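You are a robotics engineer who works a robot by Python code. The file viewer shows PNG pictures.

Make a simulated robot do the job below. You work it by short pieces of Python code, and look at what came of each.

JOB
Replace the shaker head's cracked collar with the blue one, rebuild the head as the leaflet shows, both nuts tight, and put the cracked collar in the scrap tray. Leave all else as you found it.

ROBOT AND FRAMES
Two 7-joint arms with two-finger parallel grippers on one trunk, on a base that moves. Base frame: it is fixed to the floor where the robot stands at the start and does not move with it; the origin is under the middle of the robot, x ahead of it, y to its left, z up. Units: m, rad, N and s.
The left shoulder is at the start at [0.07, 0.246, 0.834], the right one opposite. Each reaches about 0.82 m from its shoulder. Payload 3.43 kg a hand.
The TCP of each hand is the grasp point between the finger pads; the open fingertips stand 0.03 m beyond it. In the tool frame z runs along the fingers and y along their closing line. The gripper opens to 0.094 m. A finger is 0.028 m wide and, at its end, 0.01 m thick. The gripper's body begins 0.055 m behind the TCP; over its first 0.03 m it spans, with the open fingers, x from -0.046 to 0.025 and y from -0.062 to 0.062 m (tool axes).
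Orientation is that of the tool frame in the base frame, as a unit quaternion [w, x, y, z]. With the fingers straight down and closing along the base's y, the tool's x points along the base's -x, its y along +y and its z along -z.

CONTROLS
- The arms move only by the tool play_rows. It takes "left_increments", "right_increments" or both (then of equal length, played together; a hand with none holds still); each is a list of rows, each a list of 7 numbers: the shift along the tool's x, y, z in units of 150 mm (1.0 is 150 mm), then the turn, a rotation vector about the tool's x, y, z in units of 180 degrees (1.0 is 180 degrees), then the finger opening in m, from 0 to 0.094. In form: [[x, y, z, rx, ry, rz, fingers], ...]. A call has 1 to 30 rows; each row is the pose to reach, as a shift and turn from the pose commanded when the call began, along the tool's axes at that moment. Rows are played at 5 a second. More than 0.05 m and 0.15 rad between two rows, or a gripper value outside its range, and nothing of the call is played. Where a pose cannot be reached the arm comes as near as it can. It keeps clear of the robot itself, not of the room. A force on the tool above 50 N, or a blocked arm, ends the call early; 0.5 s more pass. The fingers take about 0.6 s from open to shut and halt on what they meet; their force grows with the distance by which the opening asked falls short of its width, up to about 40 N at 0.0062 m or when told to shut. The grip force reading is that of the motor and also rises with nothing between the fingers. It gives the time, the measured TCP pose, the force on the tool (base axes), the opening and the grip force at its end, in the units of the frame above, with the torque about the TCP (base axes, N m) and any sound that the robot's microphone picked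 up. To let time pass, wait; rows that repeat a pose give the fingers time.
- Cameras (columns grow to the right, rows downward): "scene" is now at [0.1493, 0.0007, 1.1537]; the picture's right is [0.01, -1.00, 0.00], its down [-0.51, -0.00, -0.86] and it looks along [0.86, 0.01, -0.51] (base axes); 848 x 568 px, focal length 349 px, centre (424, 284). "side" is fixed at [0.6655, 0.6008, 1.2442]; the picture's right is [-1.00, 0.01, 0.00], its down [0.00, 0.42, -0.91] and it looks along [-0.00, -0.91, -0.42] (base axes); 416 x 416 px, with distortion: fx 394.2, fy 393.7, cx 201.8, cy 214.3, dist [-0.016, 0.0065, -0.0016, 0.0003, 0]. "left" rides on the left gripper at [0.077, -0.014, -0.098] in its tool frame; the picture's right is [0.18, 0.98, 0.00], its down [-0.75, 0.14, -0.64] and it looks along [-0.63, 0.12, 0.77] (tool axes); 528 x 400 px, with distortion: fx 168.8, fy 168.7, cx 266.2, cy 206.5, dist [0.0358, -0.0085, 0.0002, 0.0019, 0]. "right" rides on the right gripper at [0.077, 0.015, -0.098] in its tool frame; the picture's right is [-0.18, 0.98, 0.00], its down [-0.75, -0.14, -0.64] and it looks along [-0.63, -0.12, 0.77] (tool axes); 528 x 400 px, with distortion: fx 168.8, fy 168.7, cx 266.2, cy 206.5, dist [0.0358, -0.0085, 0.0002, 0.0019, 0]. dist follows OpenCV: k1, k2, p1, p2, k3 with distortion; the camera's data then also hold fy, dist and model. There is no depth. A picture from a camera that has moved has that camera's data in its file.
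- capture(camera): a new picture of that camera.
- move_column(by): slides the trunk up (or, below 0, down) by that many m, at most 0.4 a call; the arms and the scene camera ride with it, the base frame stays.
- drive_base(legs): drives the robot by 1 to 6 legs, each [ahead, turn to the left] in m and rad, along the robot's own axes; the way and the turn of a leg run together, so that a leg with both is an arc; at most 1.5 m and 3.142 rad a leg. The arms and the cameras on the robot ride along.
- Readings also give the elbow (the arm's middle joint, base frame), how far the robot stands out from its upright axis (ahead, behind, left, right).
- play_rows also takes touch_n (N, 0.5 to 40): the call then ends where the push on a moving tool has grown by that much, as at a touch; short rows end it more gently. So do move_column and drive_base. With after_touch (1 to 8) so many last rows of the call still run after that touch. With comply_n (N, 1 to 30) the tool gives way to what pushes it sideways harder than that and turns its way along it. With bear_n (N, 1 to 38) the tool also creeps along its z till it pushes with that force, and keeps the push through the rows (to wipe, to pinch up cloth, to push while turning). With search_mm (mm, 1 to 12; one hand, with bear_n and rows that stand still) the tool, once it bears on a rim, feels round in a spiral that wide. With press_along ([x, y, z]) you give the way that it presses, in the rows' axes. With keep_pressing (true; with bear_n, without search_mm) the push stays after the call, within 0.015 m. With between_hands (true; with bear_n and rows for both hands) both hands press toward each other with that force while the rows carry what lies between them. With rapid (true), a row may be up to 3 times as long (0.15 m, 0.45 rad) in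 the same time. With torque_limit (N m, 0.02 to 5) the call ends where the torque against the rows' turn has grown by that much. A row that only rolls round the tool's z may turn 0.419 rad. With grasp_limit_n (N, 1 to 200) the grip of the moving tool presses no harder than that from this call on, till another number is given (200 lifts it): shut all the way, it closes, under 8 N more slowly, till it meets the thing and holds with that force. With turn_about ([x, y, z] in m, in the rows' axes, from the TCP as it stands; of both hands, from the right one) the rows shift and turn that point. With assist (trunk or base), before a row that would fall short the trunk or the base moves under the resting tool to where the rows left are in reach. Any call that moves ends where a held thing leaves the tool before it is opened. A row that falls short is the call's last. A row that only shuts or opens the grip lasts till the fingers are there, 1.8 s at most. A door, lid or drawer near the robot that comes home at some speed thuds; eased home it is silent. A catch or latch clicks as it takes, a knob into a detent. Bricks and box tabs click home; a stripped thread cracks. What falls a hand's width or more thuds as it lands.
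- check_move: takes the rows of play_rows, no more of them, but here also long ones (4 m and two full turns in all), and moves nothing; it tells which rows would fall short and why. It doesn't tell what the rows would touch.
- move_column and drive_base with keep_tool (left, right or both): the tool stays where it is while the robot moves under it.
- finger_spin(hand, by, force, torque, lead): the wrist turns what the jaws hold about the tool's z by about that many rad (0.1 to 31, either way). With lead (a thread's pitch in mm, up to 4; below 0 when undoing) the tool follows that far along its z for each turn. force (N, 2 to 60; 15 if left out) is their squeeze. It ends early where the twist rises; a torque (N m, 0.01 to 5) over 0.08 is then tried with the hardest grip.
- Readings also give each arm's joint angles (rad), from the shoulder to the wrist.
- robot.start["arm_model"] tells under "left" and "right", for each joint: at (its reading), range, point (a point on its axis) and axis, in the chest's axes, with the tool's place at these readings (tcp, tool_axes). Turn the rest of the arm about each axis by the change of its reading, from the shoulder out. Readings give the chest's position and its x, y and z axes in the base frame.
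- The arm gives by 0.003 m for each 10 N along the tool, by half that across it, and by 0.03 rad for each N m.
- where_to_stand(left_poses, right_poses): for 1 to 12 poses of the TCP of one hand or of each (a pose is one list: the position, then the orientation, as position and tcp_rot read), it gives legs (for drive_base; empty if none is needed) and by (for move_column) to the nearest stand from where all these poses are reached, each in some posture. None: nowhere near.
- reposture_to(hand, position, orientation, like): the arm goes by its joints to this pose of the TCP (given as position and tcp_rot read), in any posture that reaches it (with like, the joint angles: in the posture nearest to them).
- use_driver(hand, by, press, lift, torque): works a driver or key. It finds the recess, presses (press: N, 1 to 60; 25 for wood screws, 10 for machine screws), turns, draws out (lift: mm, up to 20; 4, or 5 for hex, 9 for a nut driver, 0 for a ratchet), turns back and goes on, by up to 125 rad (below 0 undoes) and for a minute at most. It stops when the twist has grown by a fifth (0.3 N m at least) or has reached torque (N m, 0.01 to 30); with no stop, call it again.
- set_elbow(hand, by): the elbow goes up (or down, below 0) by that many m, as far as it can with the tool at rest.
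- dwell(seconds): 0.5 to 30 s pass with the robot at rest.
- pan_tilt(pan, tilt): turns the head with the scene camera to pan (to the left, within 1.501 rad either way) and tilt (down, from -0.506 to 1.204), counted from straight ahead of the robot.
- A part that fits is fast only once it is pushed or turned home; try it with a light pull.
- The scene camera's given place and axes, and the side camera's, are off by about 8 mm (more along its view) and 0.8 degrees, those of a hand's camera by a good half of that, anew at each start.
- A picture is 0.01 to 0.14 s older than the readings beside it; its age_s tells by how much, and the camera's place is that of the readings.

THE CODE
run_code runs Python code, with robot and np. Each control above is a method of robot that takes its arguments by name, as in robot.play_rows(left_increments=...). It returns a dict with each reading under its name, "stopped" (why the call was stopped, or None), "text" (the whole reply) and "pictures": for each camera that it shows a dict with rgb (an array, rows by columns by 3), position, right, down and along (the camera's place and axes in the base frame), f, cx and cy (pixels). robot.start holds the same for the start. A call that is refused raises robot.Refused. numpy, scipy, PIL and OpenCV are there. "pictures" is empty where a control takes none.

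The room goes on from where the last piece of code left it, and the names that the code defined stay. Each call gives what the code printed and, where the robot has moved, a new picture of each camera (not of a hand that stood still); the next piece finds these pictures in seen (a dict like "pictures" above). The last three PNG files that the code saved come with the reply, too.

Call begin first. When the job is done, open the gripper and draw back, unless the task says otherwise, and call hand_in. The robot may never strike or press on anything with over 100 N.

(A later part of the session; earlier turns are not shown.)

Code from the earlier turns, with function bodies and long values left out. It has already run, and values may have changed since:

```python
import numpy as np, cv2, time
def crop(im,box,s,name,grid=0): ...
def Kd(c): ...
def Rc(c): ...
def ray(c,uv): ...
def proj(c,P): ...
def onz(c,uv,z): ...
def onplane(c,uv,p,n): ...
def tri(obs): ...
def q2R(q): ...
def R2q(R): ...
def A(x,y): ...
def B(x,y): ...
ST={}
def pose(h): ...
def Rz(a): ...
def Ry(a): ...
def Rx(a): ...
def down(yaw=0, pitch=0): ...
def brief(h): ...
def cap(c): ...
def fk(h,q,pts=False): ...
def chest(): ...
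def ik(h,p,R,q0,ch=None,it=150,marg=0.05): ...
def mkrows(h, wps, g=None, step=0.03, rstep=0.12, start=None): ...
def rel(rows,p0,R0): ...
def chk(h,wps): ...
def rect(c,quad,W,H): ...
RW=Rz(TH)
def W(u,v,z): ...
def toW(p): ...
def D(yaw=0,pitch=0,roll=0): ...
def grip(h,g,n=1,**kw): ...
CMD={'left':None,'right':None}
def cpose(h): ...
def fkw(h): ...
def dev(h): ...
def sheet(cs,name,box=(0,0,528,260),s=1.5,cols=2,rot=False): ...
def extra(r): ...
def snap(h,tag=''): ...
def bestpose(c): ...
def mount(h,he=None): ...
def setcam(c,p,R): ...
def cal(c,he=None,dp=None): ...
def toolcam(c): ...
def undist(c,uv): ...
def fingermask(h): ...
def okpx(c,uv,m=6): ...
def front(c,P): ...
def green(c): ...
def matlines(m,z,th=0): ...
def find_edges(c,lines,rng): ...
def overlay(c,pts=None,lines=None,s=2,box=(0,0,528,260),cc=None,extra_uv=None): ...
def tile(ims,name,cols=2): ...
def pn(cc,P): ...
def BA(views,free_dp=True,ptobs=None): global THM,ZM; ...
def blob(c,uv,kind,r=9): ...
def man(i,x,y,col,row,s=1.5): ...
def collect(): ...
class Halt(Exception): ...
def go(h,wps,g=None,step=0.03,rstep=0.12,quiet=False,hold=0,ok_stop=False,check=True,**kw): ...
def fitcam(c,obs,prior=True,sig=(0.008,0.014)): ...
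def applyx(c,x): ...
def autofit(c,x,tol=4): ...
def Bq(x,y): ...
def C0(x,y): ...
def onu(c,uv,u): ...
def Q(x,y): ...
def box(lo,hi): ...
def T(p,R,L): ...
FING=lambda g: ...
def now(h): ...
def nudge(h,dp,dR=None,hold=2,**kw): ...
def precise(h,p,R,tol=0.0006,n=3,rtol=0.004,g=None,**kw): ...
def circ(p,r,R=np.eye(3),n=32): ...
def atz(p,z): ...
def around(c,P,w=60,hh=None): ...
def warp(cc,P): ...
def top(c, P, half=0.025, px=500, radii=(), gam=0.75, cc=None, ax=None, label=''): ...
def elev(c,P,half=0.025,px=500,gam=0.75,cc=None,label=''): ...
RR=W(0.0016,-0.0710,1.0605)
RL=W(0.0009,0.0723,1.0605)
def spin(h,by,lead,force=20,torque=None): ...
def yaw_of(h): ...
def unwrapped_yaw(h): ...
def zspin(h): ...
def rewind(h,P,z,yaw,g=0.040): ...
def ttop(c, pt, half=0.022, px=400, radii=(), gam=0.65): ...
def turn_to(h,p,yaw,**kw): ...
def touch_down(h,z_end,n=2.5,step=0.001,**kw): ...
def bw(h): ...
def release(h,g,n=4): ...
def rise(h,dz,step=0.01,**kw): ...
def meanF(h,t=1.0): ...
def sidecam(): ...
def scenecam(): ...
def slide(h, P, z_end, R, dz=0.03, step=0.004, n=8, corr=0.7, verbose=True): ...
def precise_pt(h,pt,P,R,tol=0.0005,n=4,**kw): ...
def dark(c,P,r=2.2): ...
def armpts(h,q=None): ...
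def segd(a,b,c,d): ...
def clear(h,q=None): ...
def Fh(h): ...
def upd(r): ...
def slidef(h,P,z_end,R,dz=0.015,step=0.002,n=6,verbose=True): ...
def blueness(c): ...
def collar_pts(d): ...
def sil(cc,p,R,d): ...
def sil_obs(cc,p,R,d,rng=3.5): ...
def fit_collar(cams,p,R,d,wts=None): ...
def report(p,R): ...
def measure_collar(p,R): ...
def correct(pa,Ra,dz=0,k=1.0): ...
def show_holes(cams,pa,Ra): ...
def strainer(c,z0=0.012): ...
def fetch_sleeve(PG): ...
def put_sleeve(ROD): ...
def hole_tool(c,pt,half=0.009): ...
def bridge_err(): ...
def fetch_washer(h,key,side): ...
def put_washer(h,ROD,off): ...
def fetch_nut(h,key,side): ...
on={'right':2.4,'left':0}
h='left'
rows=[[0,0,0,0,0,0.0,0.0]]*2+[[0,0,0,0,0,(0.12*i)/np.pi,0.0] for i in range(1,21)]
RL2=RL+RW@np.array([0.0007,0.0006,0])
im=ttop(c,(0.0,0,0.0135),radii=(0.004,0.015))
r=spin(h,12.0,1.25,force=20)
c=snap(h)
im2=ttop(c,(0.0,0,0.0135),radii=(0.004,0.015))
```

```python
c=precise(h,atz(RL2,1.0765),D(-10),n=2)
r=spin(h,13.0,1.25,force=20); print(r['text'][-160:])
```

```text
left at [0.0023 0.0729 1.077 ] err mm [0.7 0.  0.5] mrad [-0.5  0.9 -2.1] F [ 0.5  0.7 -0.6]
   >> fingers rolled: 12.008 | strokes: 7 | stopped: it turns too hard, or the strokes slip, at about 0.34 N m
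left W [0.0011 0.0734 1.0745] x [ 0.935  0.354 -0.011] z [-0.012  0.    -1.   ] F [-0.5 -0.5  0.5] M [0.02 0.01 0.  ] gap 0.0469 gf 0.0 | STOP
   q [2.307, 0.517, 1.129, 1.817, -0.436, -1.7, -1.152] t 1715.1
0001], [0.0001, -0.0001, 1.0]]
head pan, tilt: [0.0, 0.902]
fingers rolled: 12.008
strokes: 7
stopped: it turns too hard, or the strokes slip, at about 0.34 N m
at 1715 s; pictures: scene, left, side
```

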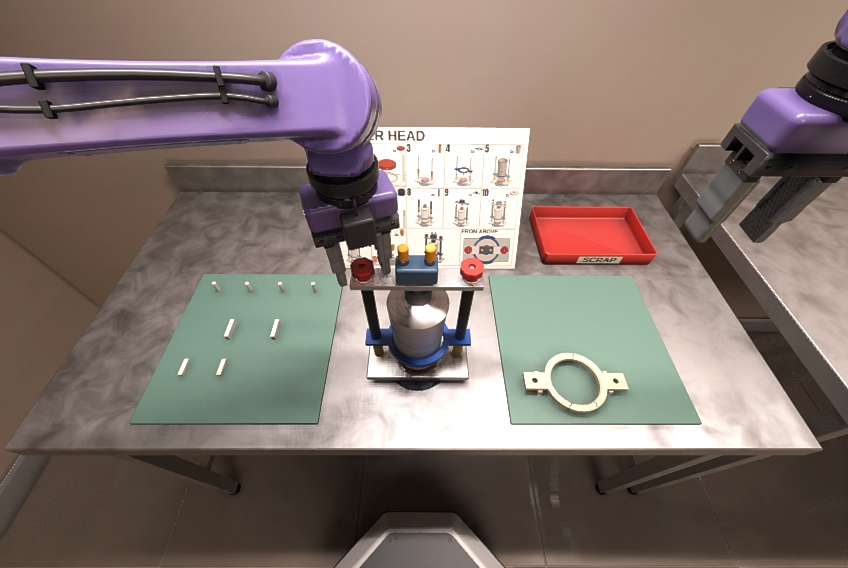

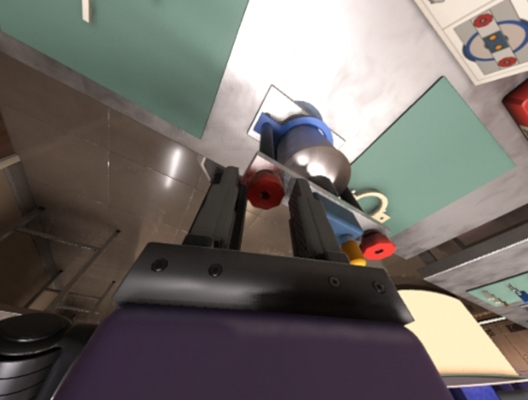

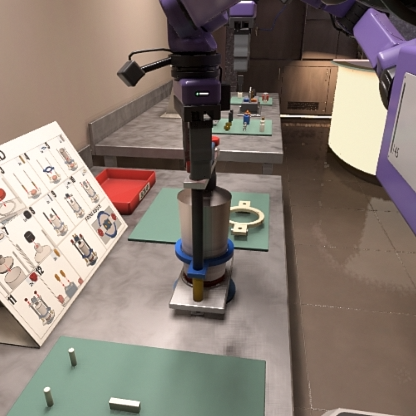

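```python
on[h]+=12
c=rewind(h,RL2,1.0740,-60); bw(h)
c=snap(h); im0=ttop(c,(0.0,0,0.0135),radii=(0.004,0.015))
grip(h,0.0,n=2,grasp_limit_n=40)
def meanM(h,n=4):
    ms=[]
    for i in range(n):
        upd(robot.dwell(seconds=0.5)); ms.append(ST[h+'_moment'][2])
    return np.mean(ms)
print('F',meanF(h),'Mz',meanM(h), 'yaw',unwrapped_yaw(h))
c=snap(h); im1=ttop(c,(0.0,0,0.0135),radii=(0.004,0.015)); tile([im0,im1],'a.png',2)
```

```text
left at [0.0025 0.0736 1.0733] err mm [ 0.9  0.7 -0.7] mrad [-1.4  4.4 -1.4] F [ 0.1  0.2 -0.5]
left W [0.0022 0.0738 1.0735] x [-0.498  0.867  0.001] z [-0.004 -0.001 -1.   ] F [ 0.1  0.2 -0.5] M [-0.03 -0.01  0.01] gap 0.0398 gf 0.1 
left W [0.0019 0.0732 1.0726] x [-0.499  0.867  0.002] z [-0.006 -0.001 -1.   ] F [-3.4 -1.8  0.3] M [-0.02  0.05  0.03] gap 0.0303 gf 40.0 
F [-2.8883 -1.289   0.03  ] Mz -0.005 yaw -59.89859147063033
at 1725 s; pictures: scene, left, side, a.png
```

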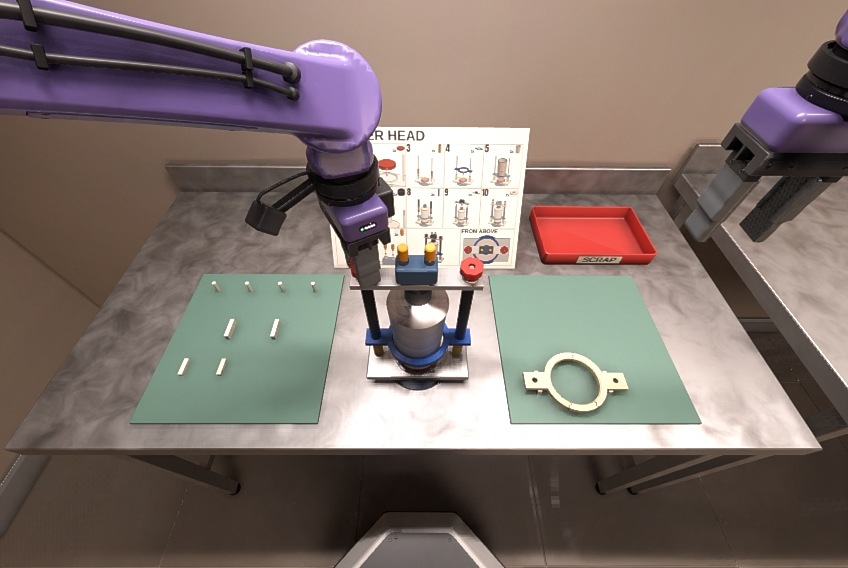

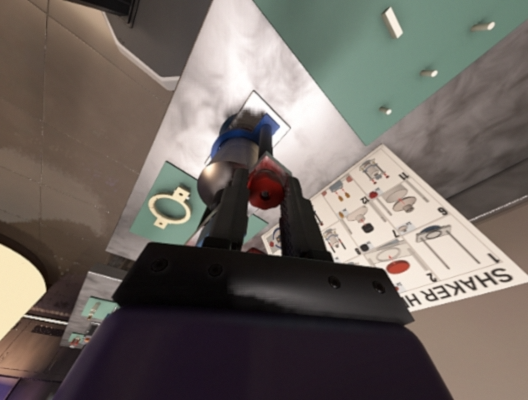

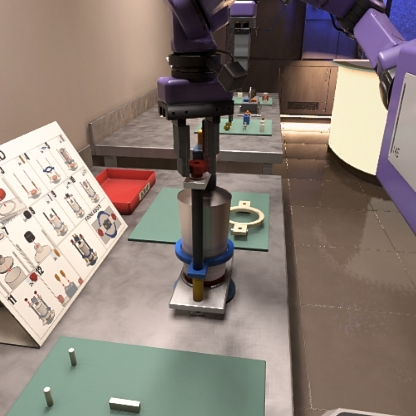

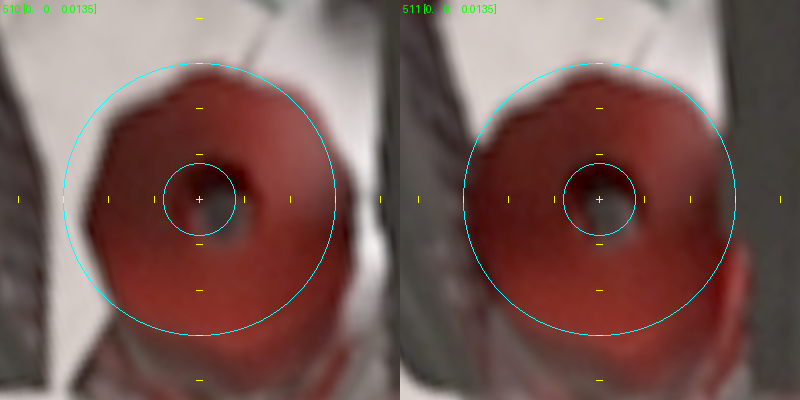

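```python
def tighten_steps(h,lim=0.55,nmax=12,d=0.04):
    log=[]
    for i in range(nmax):
        rows=[[0,0,0,0,0,d*k/2/np.pi,0.0] for k in (1,2,2)]
        r=upd(robot.play_rows(**{h+'_increments':rows})); CMD[h]=None
        m=meanM(h,2); y=unwrapped_yaw(h)
        print(i,'yaw %.1f Mz %.2f'%(y,m),'gap',ST[h+'_finger_gap'],'F',ST[h+'_ft_force'],{k:v for k,v in r.items() if 'sound' in k or 'heard' in k},r['stopped'])
        log.append((y,m))
        if abs(m)>=lim or r['stopped']: break
    return log
log=tighten_steps(h,0.5,8)
c=snap(h); im2=ttop(c,(0.0,0,0.0135),radii=(0.004,0.015)); tile([im1,im2],'a.png',2)
```

```text
0 yaw -62.0 Mz 0.12 gap 0.0303 F [-3.6, -2.7, 0.3] {} None
1 yaw -64.1 Mz 0.11 gap 0.0304 F [-1.5, -1.5, -1.8] {} None
2 yaw -66.7 Mz 0.06 gap 0.0302 F [-2.6, -1.6, -0.3] {} None
3 yaw -68.7 Mz 0.11 gap 0.0301 F [-3.8, -2.5, -0.7] {} None
4 yaw -71.1 Mz 0.12 gap 0.0301 F [-4.2, -2.4, -3.2] {} None
5 yaw -73.4 Mz 0.15 gap 0.0301 F [-2.3, -2.2, 0.6] {} None
6 yaw -75.8 Mz 0.14 gap 0.0301 F [-3.6, -1.6, -0.2] {} None
7 yaw -77.7 Mz 0.15 gap 0.0301 F [-6.9, -1.9, 0.1] {} None
at 1740 s; pictures: scene, left, side, a.png
```

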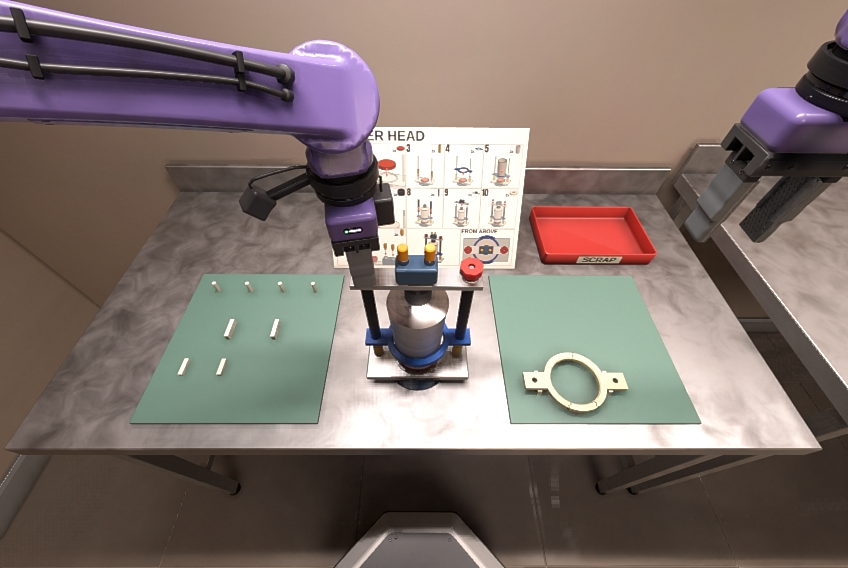

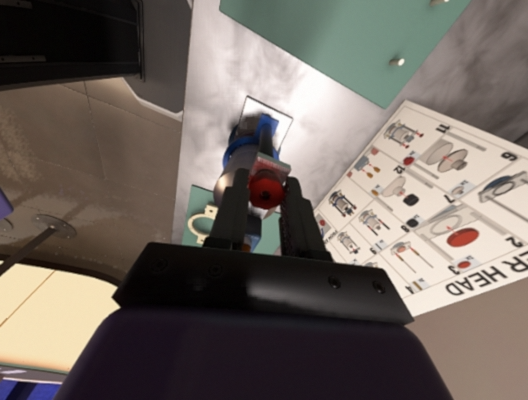

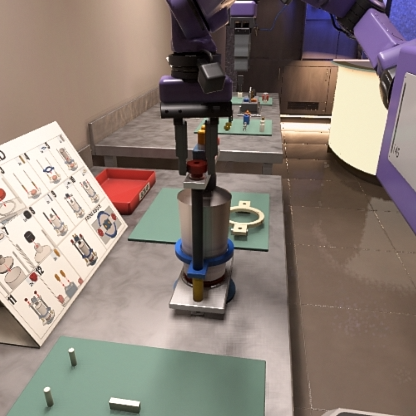

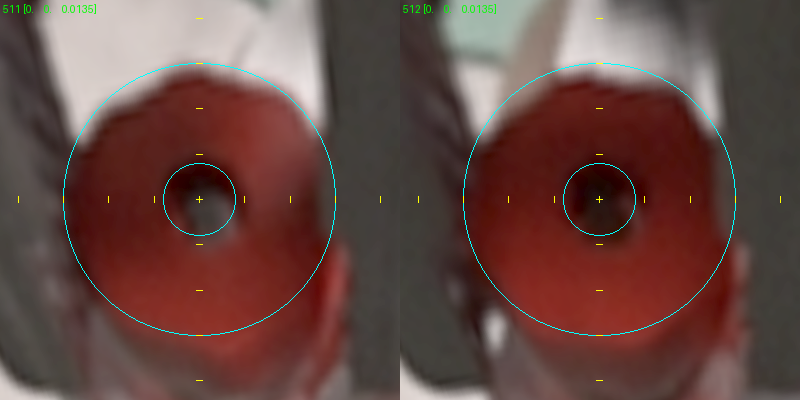

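```python
F=meanF(h); print(F)
nudge(h,RW@np.clip(F*np.array([0.0002,0.0002,0]),-0.001,0.001)); print(meanF(h))
rows=[[0,0,0,0,0,(0.04*i)/np.pi,0.0] for i in range(1,16)]
r=upd(robot.play_rows(left_increments=rows,torque_limit=0.45)); CMD[h]=None
print(r['stopped']); bw(h); print(unwrapped_yaw(h)); print([ (round(meanM(h,1),2)) for i in range(4)])
c=snap(h); im3=ttop(c,(0.0,0,0.0135),radii=(0.004,0.015)); tile([im1,im2,im3],'a.png',3)
```

```text
[-5.5641 -2.2692  0.04  ]
[-3.4255 -2.5132 -0.14  ]
stopped in row 15 (left hand): the torque grew by the amount asked; the commanded pose is now the measured one
left W [0.001  0.0724 1.0736] x [ 0.356  0.935 -0.   ] z [-0.004  0.001 -1.   ] F [1.4 0.1 0.7] M [ 0.05 -0.   -0.21] gap 0.0301 gf 39.6 | STOP
-110.85439092223041
[np.float64(-0.1), np.float64(-0.07), np.float64(-0.05), np.float64(-0.05)]
at 1749 s; pictures: scene, left, side, a.png
```

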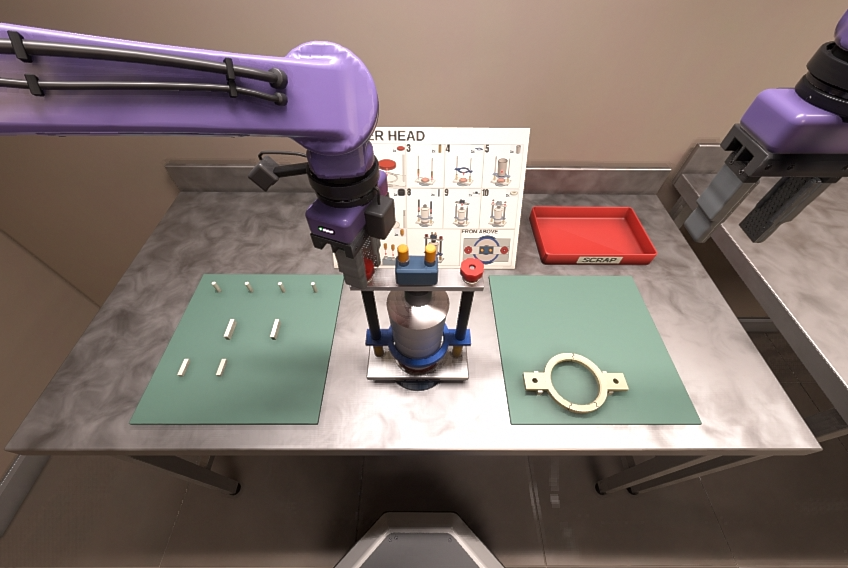

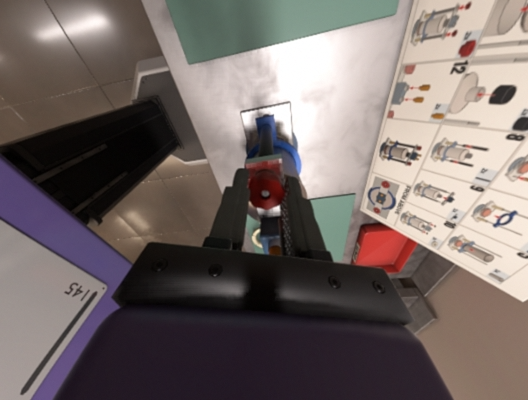

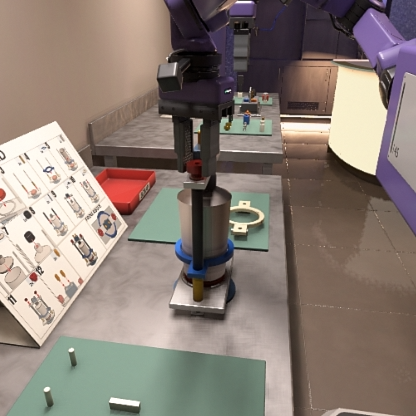

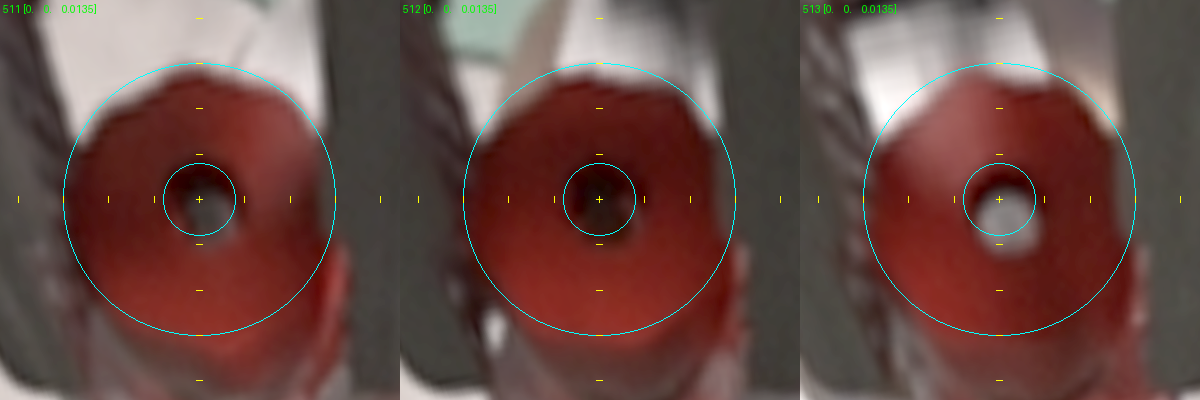

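```python
y0=unwrapped_yaw(h); m0=meanM(h,2)
rows=[[0,0,0,0,0,(0.015*i)/np.pi,0.0] for i in range(1,21)]
r=upd(robot.play_rows(left_increments=rows,torque_limit=0.6)); CMD[h]=None
print(r['stopped']); bw(h); print(m0,y0,unwrapped_yaw(h)); print([ (round(meanM(h,1),2)) for i in range(3)])
print([k for k in r.keys()])
c=snap(h); im4=ttop(c,(0.0,0,0.0135),radii=(0.004,0.015)); tile([im3,im4],'a.png',2)
```

```text
stopped in row 4 (left hand): the torque grew by the amount asked; the commanded pose is now the measured one
left W [0.0006 0.0724 1.0735] x [ 0.37   0.929 -0.   ] z [-0.003  0.001 -1.   ] F [-0.3  1.2  1.6] M [-0.02 -0.06 -0.04] gap 0.0302 gf 40.0 | STOP
-0.04 -110.4993881375225 -111.6785136665347
[np.float64(-0.05), np.float64(-0.09), np.float64(-0.03)]
['stopped', 'text', 'time', 'left_position', 'left_tcp_rot', 'left_ft_force', 'left_moment', 'left_finger_gap', 'left_grasp_force', 'left_joint angles', 'left_elbow', 'right_position', 'right_tcp_rot', 'right_ft_force', 'right_moment', 'right_finger_gap', 'right_grasp_force', 'right_joint angles', 'right_elbow', "left joints allow a turn about the tool's z of", 'trunk travel left (down, up)', 'robot x, y, heading', 'stands out', 'chest position', 'chest axes', 'head pan, tilt', 'stopped in row 4 (left hand)', 'pictures']
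at 1753 s; pictures: scene, side, a.png
```

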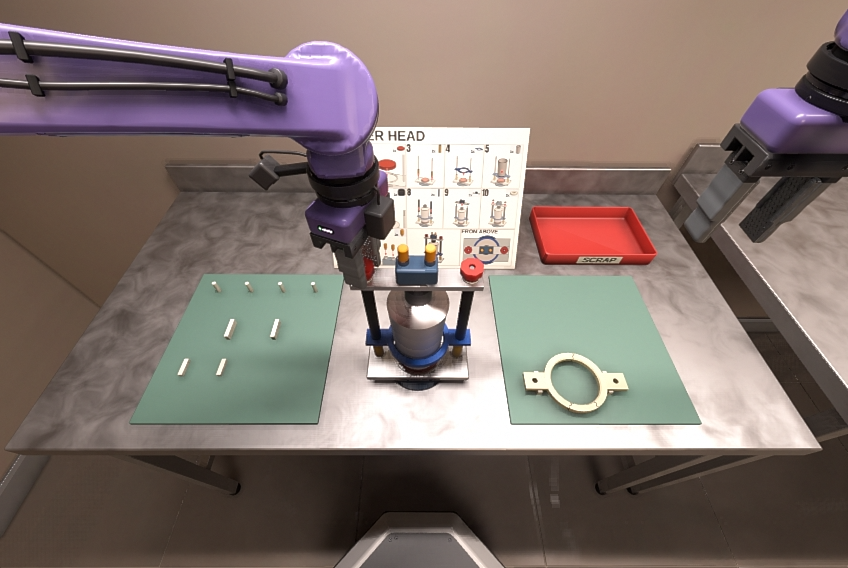

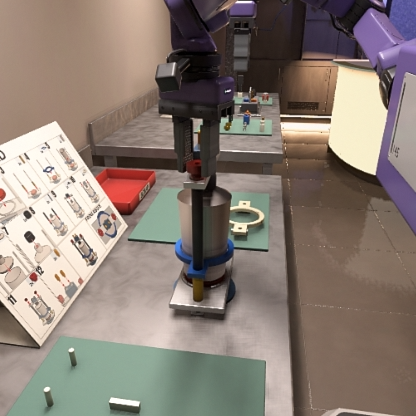

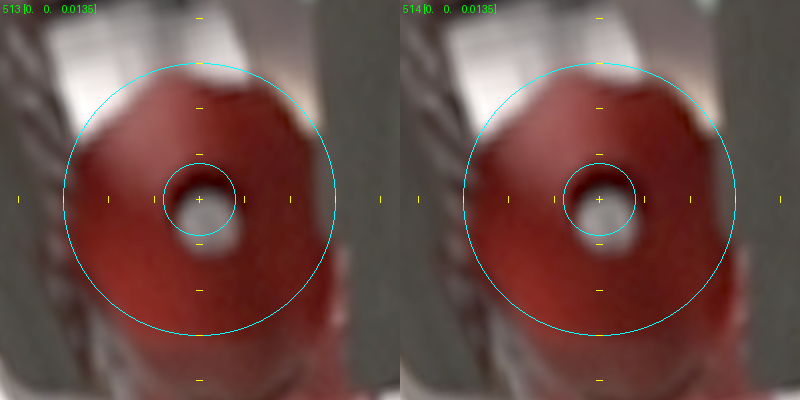

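```python
y0=unwrapped_yaw(h); m0=meanM(h,2)
rows=[[0,0,0,0,0,(0.012*i)/np.pi,0.0] for i in range(1,26)]
r=upd(robot.play_rows(left_increments=rows,torque_limit=0.78)); CMD[h]=None
print(r['stopped']); bw(h); print(m0,y0,unwrapped_yaw(h)); print([ (round(meanM(h,1),2)) for i in range(3)])
print([k for k in r.keys() if not k.startswith(('left','right'))])
c=snap(h); im5=ttop(c,(0.0,0,0.0135),radii=(0.004,0.015)); tile([im4,im5],'a.png',2)
```

```text
None
left W [0.0012 0.0727 1.0733] x [0.62  0.785 0.   ] z [ 0.  0. -1.] F [ 0.8 -1.6 -0.2] M [-0.04 -0.06  0.34] gap 0.0307 gf 40.4 
0.015 -111.62212525726677 -128.2533369488948
[np.float64(0.34), np.float64(0.27), np.float64(0.22)]
['stopped', 'text', 'time', 'trunk travel left (down, up)', 'robot x, y, heading', 'stands out', 'chest position', 'chest axes', 'head pan, tilt', 'pictures']
at 1762 s; pictures: scene, left, side, a.png
```

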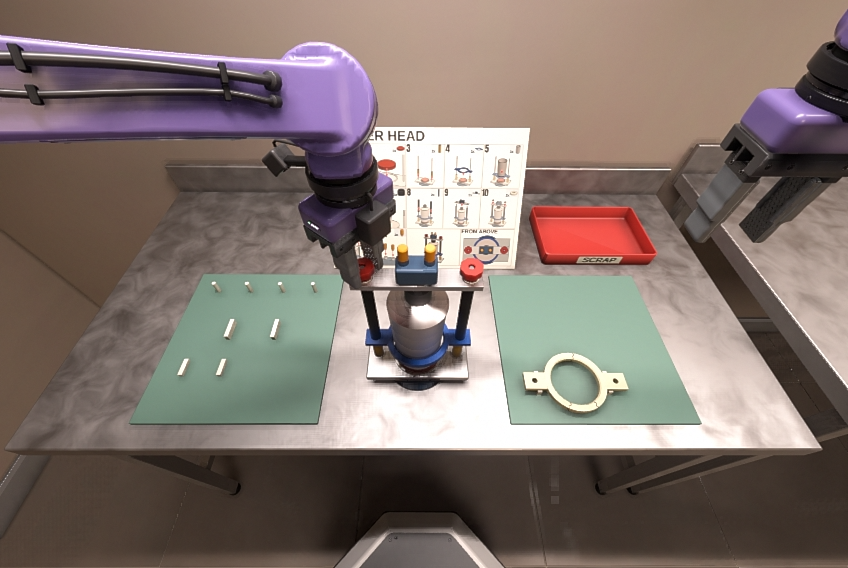

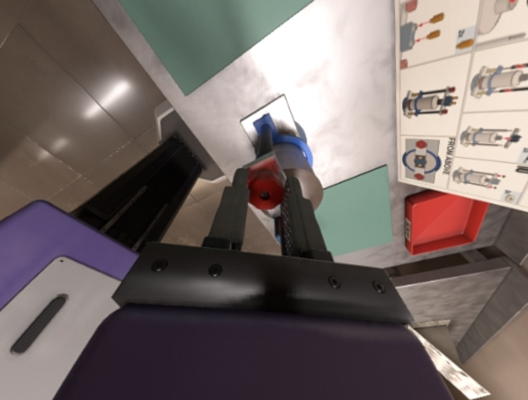

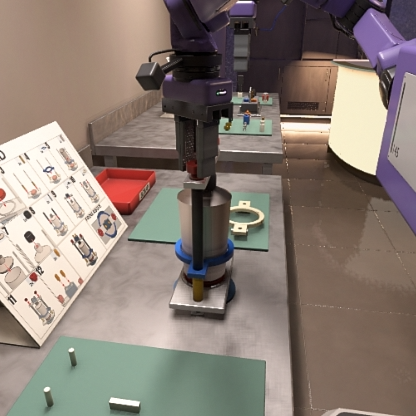

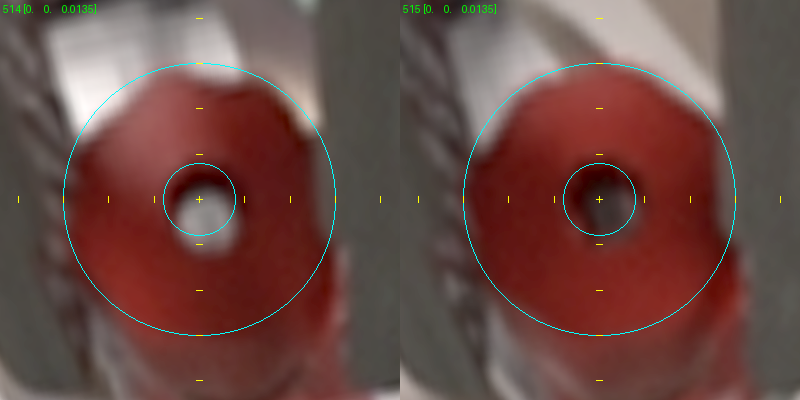

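```python
release(h,0.044)
c=rewind(h,RL2,1.0735,-60,g=0.05); c=snap(h); a0=top(c,atz(RL2,1.0605),0.022,400,(0.004,0.015))
r=spin(h,2.0,1.25,force=20,torque=0.5); print(r['text'][-160:])
c=rewind(h,RL2,1.0735,-60,g=0.05); c=snap(h); a1=top(c,atz(RL2,1.0605),0.022,400,(0.004,0.015))
tile([a0,a1],'a.png',2)
```

```text
left W [-0.      0.0734  1.0721] x [ 0.626  0.78  -0.005] z [-0.007 -0.001 -1.   ] F [-0.   0.1 -0.1] M [-0.01 -0.   -0.02] gap 0.0434 gf 0.2 
left at [0.0025 0.0717 1.0726] err mm [ 0.9 -1.2 -0.9] mrad [ 1.3  0.5 -1. ] F [0.1 0.  0.7]
   >> fingers rolled: 2.007 | strokes: 2
left W [0.0007 0.0729 1.0733] x [0.995 0.095 0.003] z [ 0.003  0.001 -1.   ] F [-0.3  0.  -0.4] M [ 0.03 -0.01 -0.03] gap 0.0479 gf 0.0 
   q [2.491, 0.424, 0.927, 1.831, -0.347, -1.524, -1.588] t 1777.5
1.1316]
chest axes: [[0.9859, -0.1672, 0.0001], [0.1672, 0.9859, 0.0005], [-0.0002, -0.0004, 1.0]]
head pan, tilt: [0.0, 0.902]
fingers rolled: 2.007
strokes: 2
left at [0.0022 0.0725 1.0729] err mm [ 0.6 -0.4 -0.6] mrad [ 0.3 -0.5 -2.9] F [-0.   0.2 -0.7]
at 1783 s; pictures: scene, left, side, a.png
```

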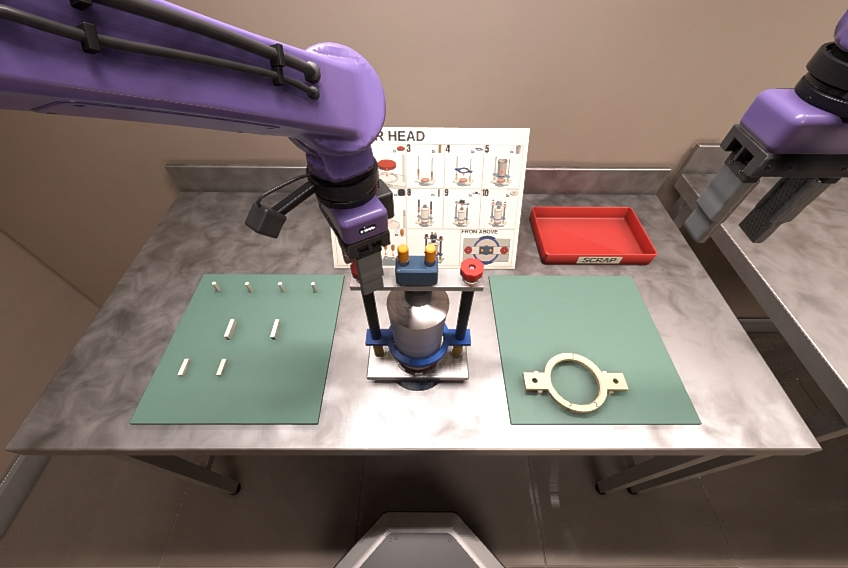

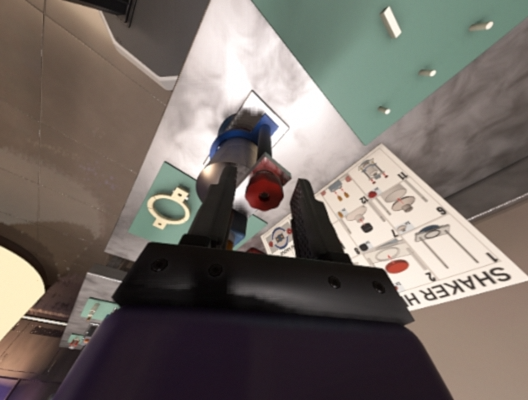

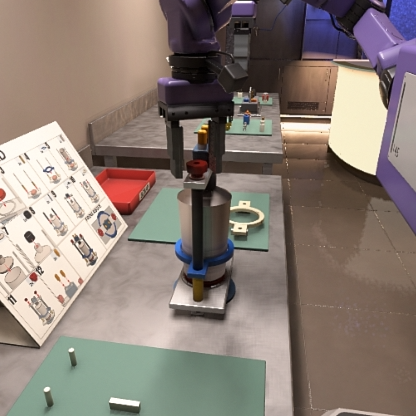

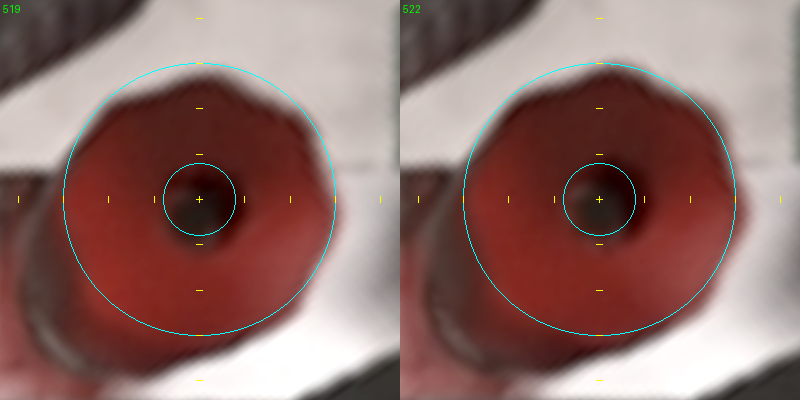

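```python
c=rewind(h,RL2,1.0725,-72,g=0.044)
grip(h,0.0,n=2,grasp_limit_n=200)
y0=unwrapped_yaw(h); m0=meanM(h,2)
rows=[[0,0,0,0,0,(0.03*i)/np.pi,0.0] for i in range(1,21)]
r=upd(robot.play_rows(left_increments=rows,torque_limit=0.55)); CMD[h]=None
print(r['stopped']); bw(h); print(m0,y0,unwrapped_yaw(h))
r=upd(robot.play_rows(left_increments=[[0,0,-0.0005*i/0.15,0,0,0,0.0] for i in range(1,9)],touch_n=6)); CMD[h]=None; print(r['stopped']); bw(h)
release(h,0.048)
c=rewind(h,RL2,1.0735,-60,g=0.05); c=snap(h); a2=top(c,atz(RL2,1.0605),0.022,400,(0.004,0.015))
tile([a0,a1,a2],'a.png',3)
```

```text
left at [0.0014 0.0725 1.0724] err mm [-0.2 -0.4 -0.1] mrad [1.7 0.5 1.6] F [-0.2 -0.  -0.4]
left W [0.0017 0.0724 1.073 ] x [-0.311  0.95   0.001] z [ 0.001  0.001 -1.   ] F [ 0.1 -0.1  0.4] M [ 0.02  0.01 -0.02] gap 0.0303 gf 39.6 
stopped in row 7 (left hand): the torque grew by the amount asked; the commanded pose is now the measured one
left W [0.0015 0.0725 1.0727] x [-0.162  0.987  0.001] z [ 0.001  0.001 -1.   ] F [ 0.   0.5 -0.4] M [ 0.01  0.06 -0.2 ] gap 0.03 gf 40.1 | STOP
-0.015 -72.04218241659035 -80.7620239922187
stopped in row 6 (left hand): the force on the tool changed by as much as was asked; the commanded pose now lies on the row's line, as far along as the tool got
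left W [0.0012 0.0725 1.0724] x [-0.169  0.986  0.002] z [-0.001  0.001 -1.   ] F [1.1 1.2 0.2] M [ 0.04 -0.   -0.05] gap 0.03 gf 40.1 | STOP
left W [-0.0004  0.0732  1.0729] x [-0.171  0.985  0.001] z [-0.001  0.001 -1.   ] F [-0.6  0.9 -0.4] M [ 0.01 -0.03 -0.05] gap 0.048 gf 0.0 
left at [0.0015 0.0729 1.0729] err mm [-0.1 -0.  -0.6] mrad [ 1.5  1.5 -2.4] F [ 0.2 -0.6  0.1]
at 1797 s; pictures: scene, side, a.png
```

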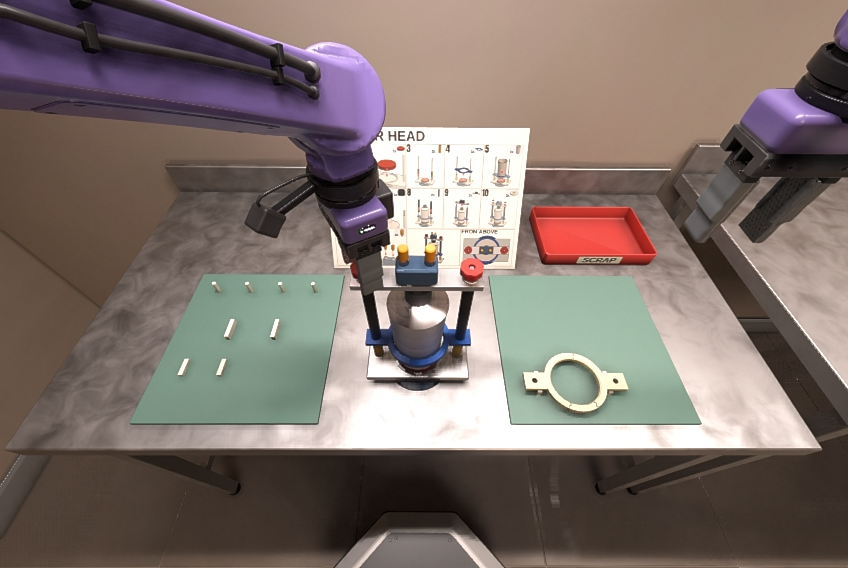

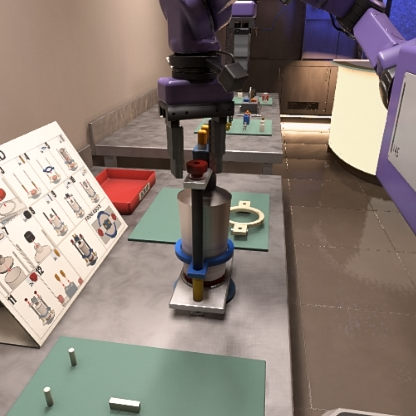

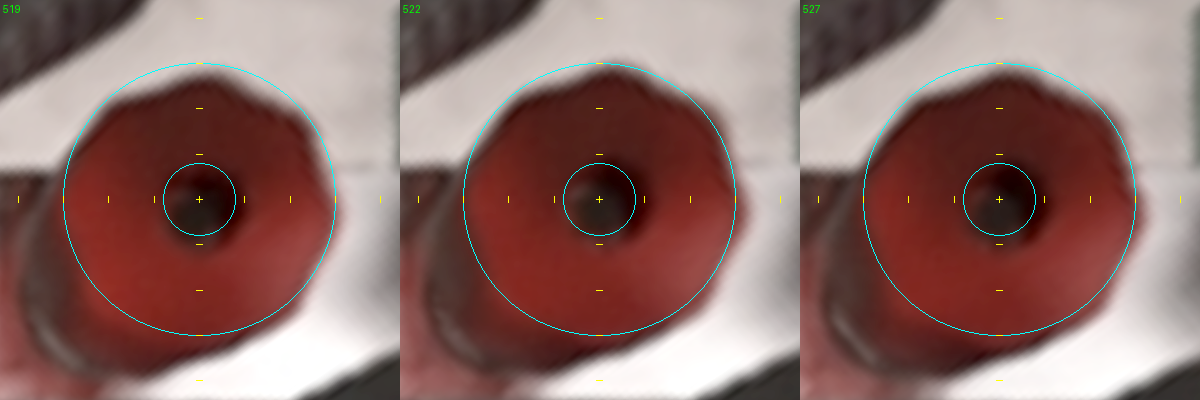

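```python
p,R=cpose(h)
go(h,(atz(p,1.17),R),step=0.01,quiet=True,hold=1)
go(h,[(W(0,0.2,1.18),D(-20)),(W(-0.02,0.33,1.18),D(0))],quiet=True,hold=1,step=0.025); bw(h)
h='right'
go(h,[(W(0,-0.2,1.17),D(40)),(atz(RR,1.16),D(80))],g=0.05,quiet=True,hold=1,step=0.025)
go(h,(atz(RR,1.10),D(80)),quiet=True,hold=1,step=0.01)
c=precise(h,atz(RR,1.0730),D(80),step=0.005); c=snap(h); b0=top(c,atz(RR,1.0605),0.022,400,(0.004,0.015))
tile([b0],'a.png',1)
```

```text
left W [-0.0185  0.3292  1.178 ] x [-1.     0.001  0.002] z [-0.002 -0.003 -1.   ] F [0.9 0.1 0.6] M [ 0.02  0.   -0.03] gap 0.0498 gf 0.0 
right at [ 0.0021 -0.0704  1.0716] err mm [ 0.5  0.6 -1.4] mrad [-6.2  3.8 -0.3] F [0.  0.3 0.4]
at 1811 s; pictures: scene, right, left, side, a.png
```

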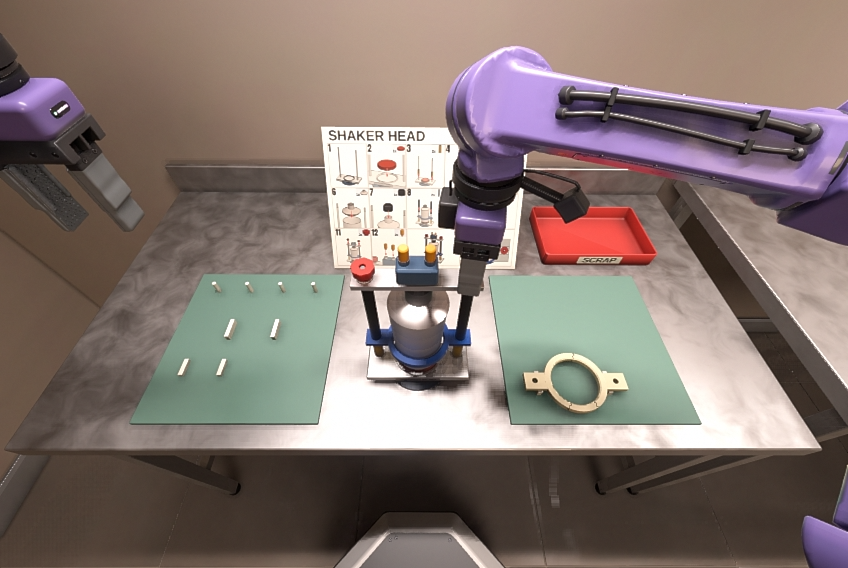

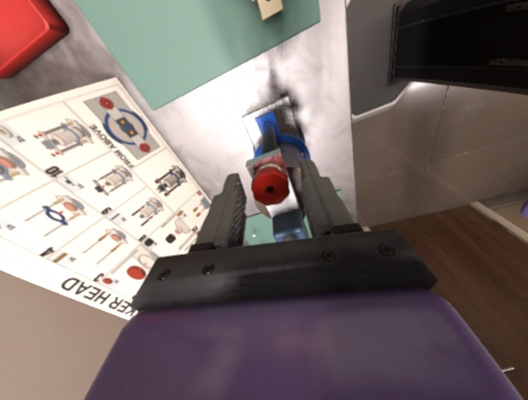

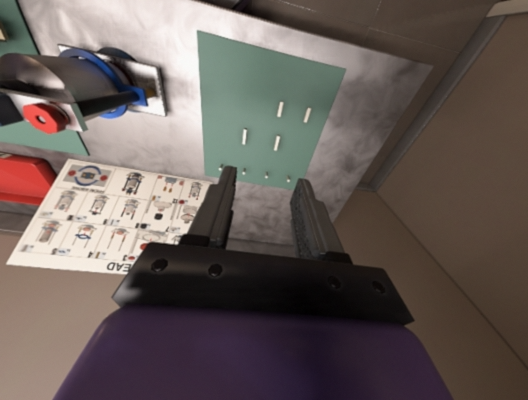

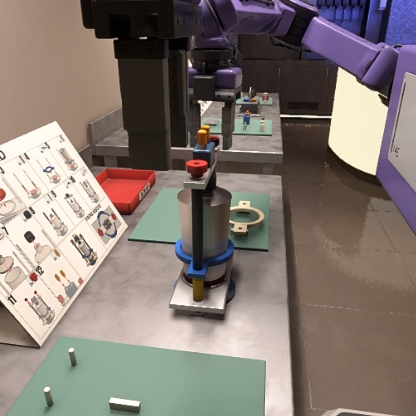

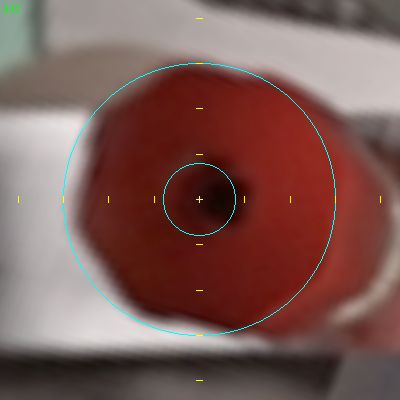

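```python
RR2=RR+RW@np.array([0.0,-0.0004,0])
c=precise(h,atz(RR2,1.0730),D(110),n=2)
grip(h,0.0,n=2,grasp_limit_n=200); print(meanF(h))
c=snap(h); t0=ttop(c,(0.0,0,0.0125),radii=(0.004,0.015))
y0=unwrapped_yaw(h); m0=meanM(h,2)
rows=[[0,0,0,0,0,(0.04*i)/np.pi,0.0] for i in range(1,31)]
r=upd(robot.play_rows(right_increments=rows,torque_limit=0.6)); CMD[h]=None
print(r['stopped']); bw(h); print(m0,y0,unwrapped_yaw(h)); print([k for k in r.keys() if not k.startswith(('left','right'))])
c=snap(h); t1=ttop(c,(0.0,0,0.0125),radii=(0.004,0.015)); tile([t0,t1],'a.png',2)
```

```text
right at [ 0.0016 -0.0715  1.0737] err mm [-0.  -0.1  0.7] mrad [4.4 2.9 1.5] F [ 0.3  0.9 -0.5]
right W [ 0.0016 -0.0719  1.0738] x [ 0.341 -0.94  -0.005] z [-0.002  0.004 -1.   ] F [ 1.   2.8 -0.2] M [ 0.01 -0.08 -0.01] gap 0.0304 gf 39.8 
[1.6898 2.834  0.22  ]
stopped in row 26 (right hand): the torque grew by the amount asked; the commanded pose is now the measured one
right W [ 0.0015 -0.0719  1.0739] x [-0.575 -0.818 -0.001] z [ 0.     0.001 -1.   ] F [-0.7  0.3  0.1] M [ 0.02  0.06 -0.25] gap 0.03 gf 40.2 | STOP
0.004999999999999999 110.18062796070537 54.833702574972484
['stopped', 'text', 'time', 'trunk travel left (down, up)', 'robot x, y, heading', 'stands out', 'chest position', 'chest axes', 'head pan, tilt', 'stopped in row 26 (right hand)', 'pictures']
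at 1824 s; pictures: scene, right, side, a.png
```

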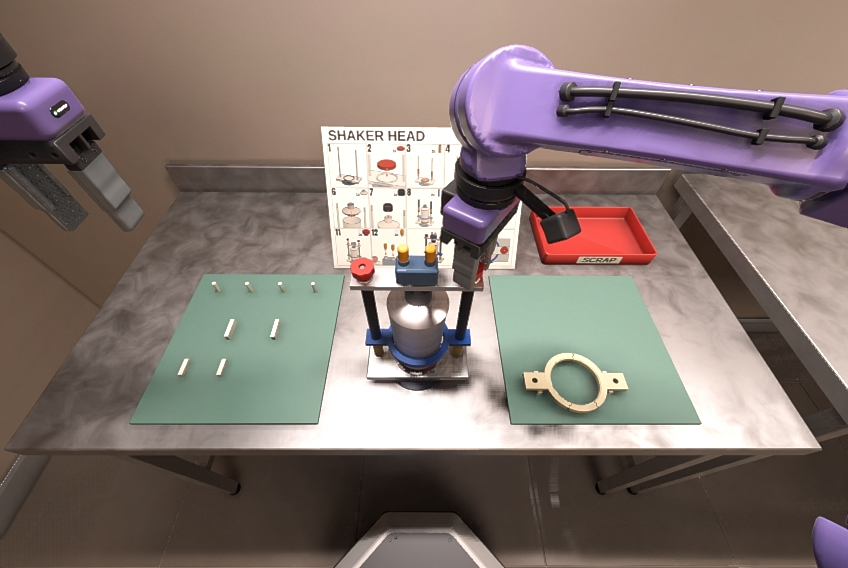

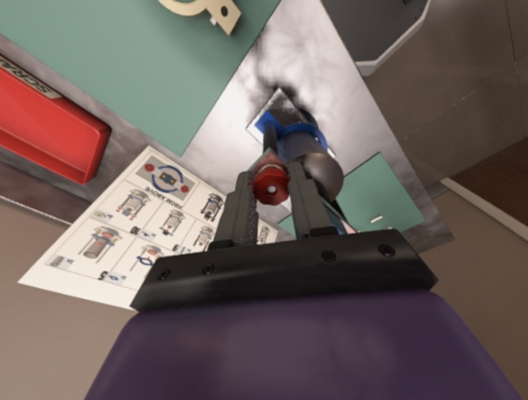

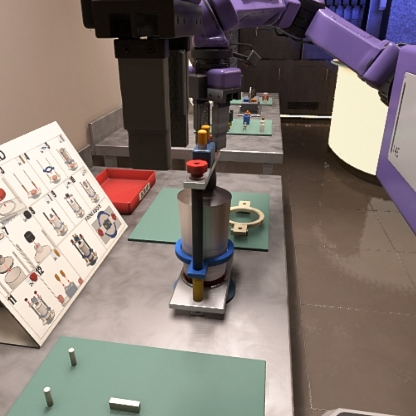

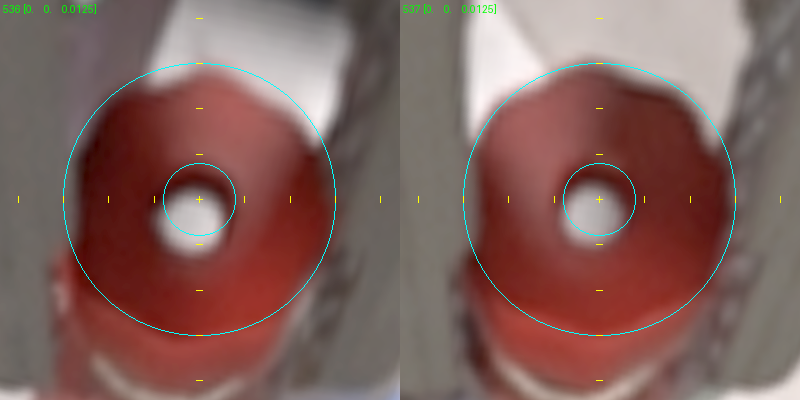

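```python
c=snap(h); b1=top(c,atz(RR,1.0605),0.022,400,(0.004,0.015))
for lim,d,n in ((0.6,0.015,20),(0.78,0.012,20)):
    y0=unwrapped_yaw(h); m0=meanM(h,2)
    rows=[[0,0,0,0,0,(d*i)/np.pi,0.0] for i in range(1,n+1)]
    r=upd(robot.play_rows(right_increments=rows,torque_limit=lim)); CMD[h]=None
    print(r['stopped']); bw(h); print(m0,y0,unwrapped_yaw(h)); print([k for k in r.keys() if not k.startswith(('left','right'))][9:])
release(h,0.05)
c=rewind(h,RR2,1.0730,80,g=0.05); c=snap(h); b2=top(c,atz(RR,1.0605),0.022,400,(0.004,0.015))
tile([b0,b1,b2],'a.png',3)
```

```text
stopped in row 4 (right hand): the torque grew by the amount asked; the commanded pose is now the measured one
right W [ 0.0018 -0.0719  1.0741] x [-0.584 -0.812 -0.002] z [ 0.003  0.001 -1.   ] F [-0.5  0.7  0.2] M [ 0.04  0.04 -0.06] gap 0.03 gf 39.9 | STOP
-0.075 54.833702574972484 54.32243257132191
['stopped in row 4 (right hand)', 'pictures']
None
right W [ 0.0015 -0.0711  1.0735] x [-0.75  -0.662 -0.004] z [ 0.003  0.002 -1.   ] F [-1.3  1.8  1. ] M [-0.01  0.02  0.44] gap 0.0307 gf 40.0 
-0.09 54.32243257132191 41.44811623646399
['pictures']
right W [ 0.0019 -0.071   1.0732] x [-0.757 -0.654 -0.004] z [ 0.003  0.003 -1.   ] F [-0.2  0.8  0. ] M [-0.03  0.    0.01] gap 0.0496 gf 0.0 
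right at [ 0.0016 -0.071   1.0732] err mm [0.  0.4 0.2] mrad [-3.6  3.2 -3.8] F [ 0.4 -0.4 -0.8]
at 1836 s; pictures: scene, right, side, a.png
```

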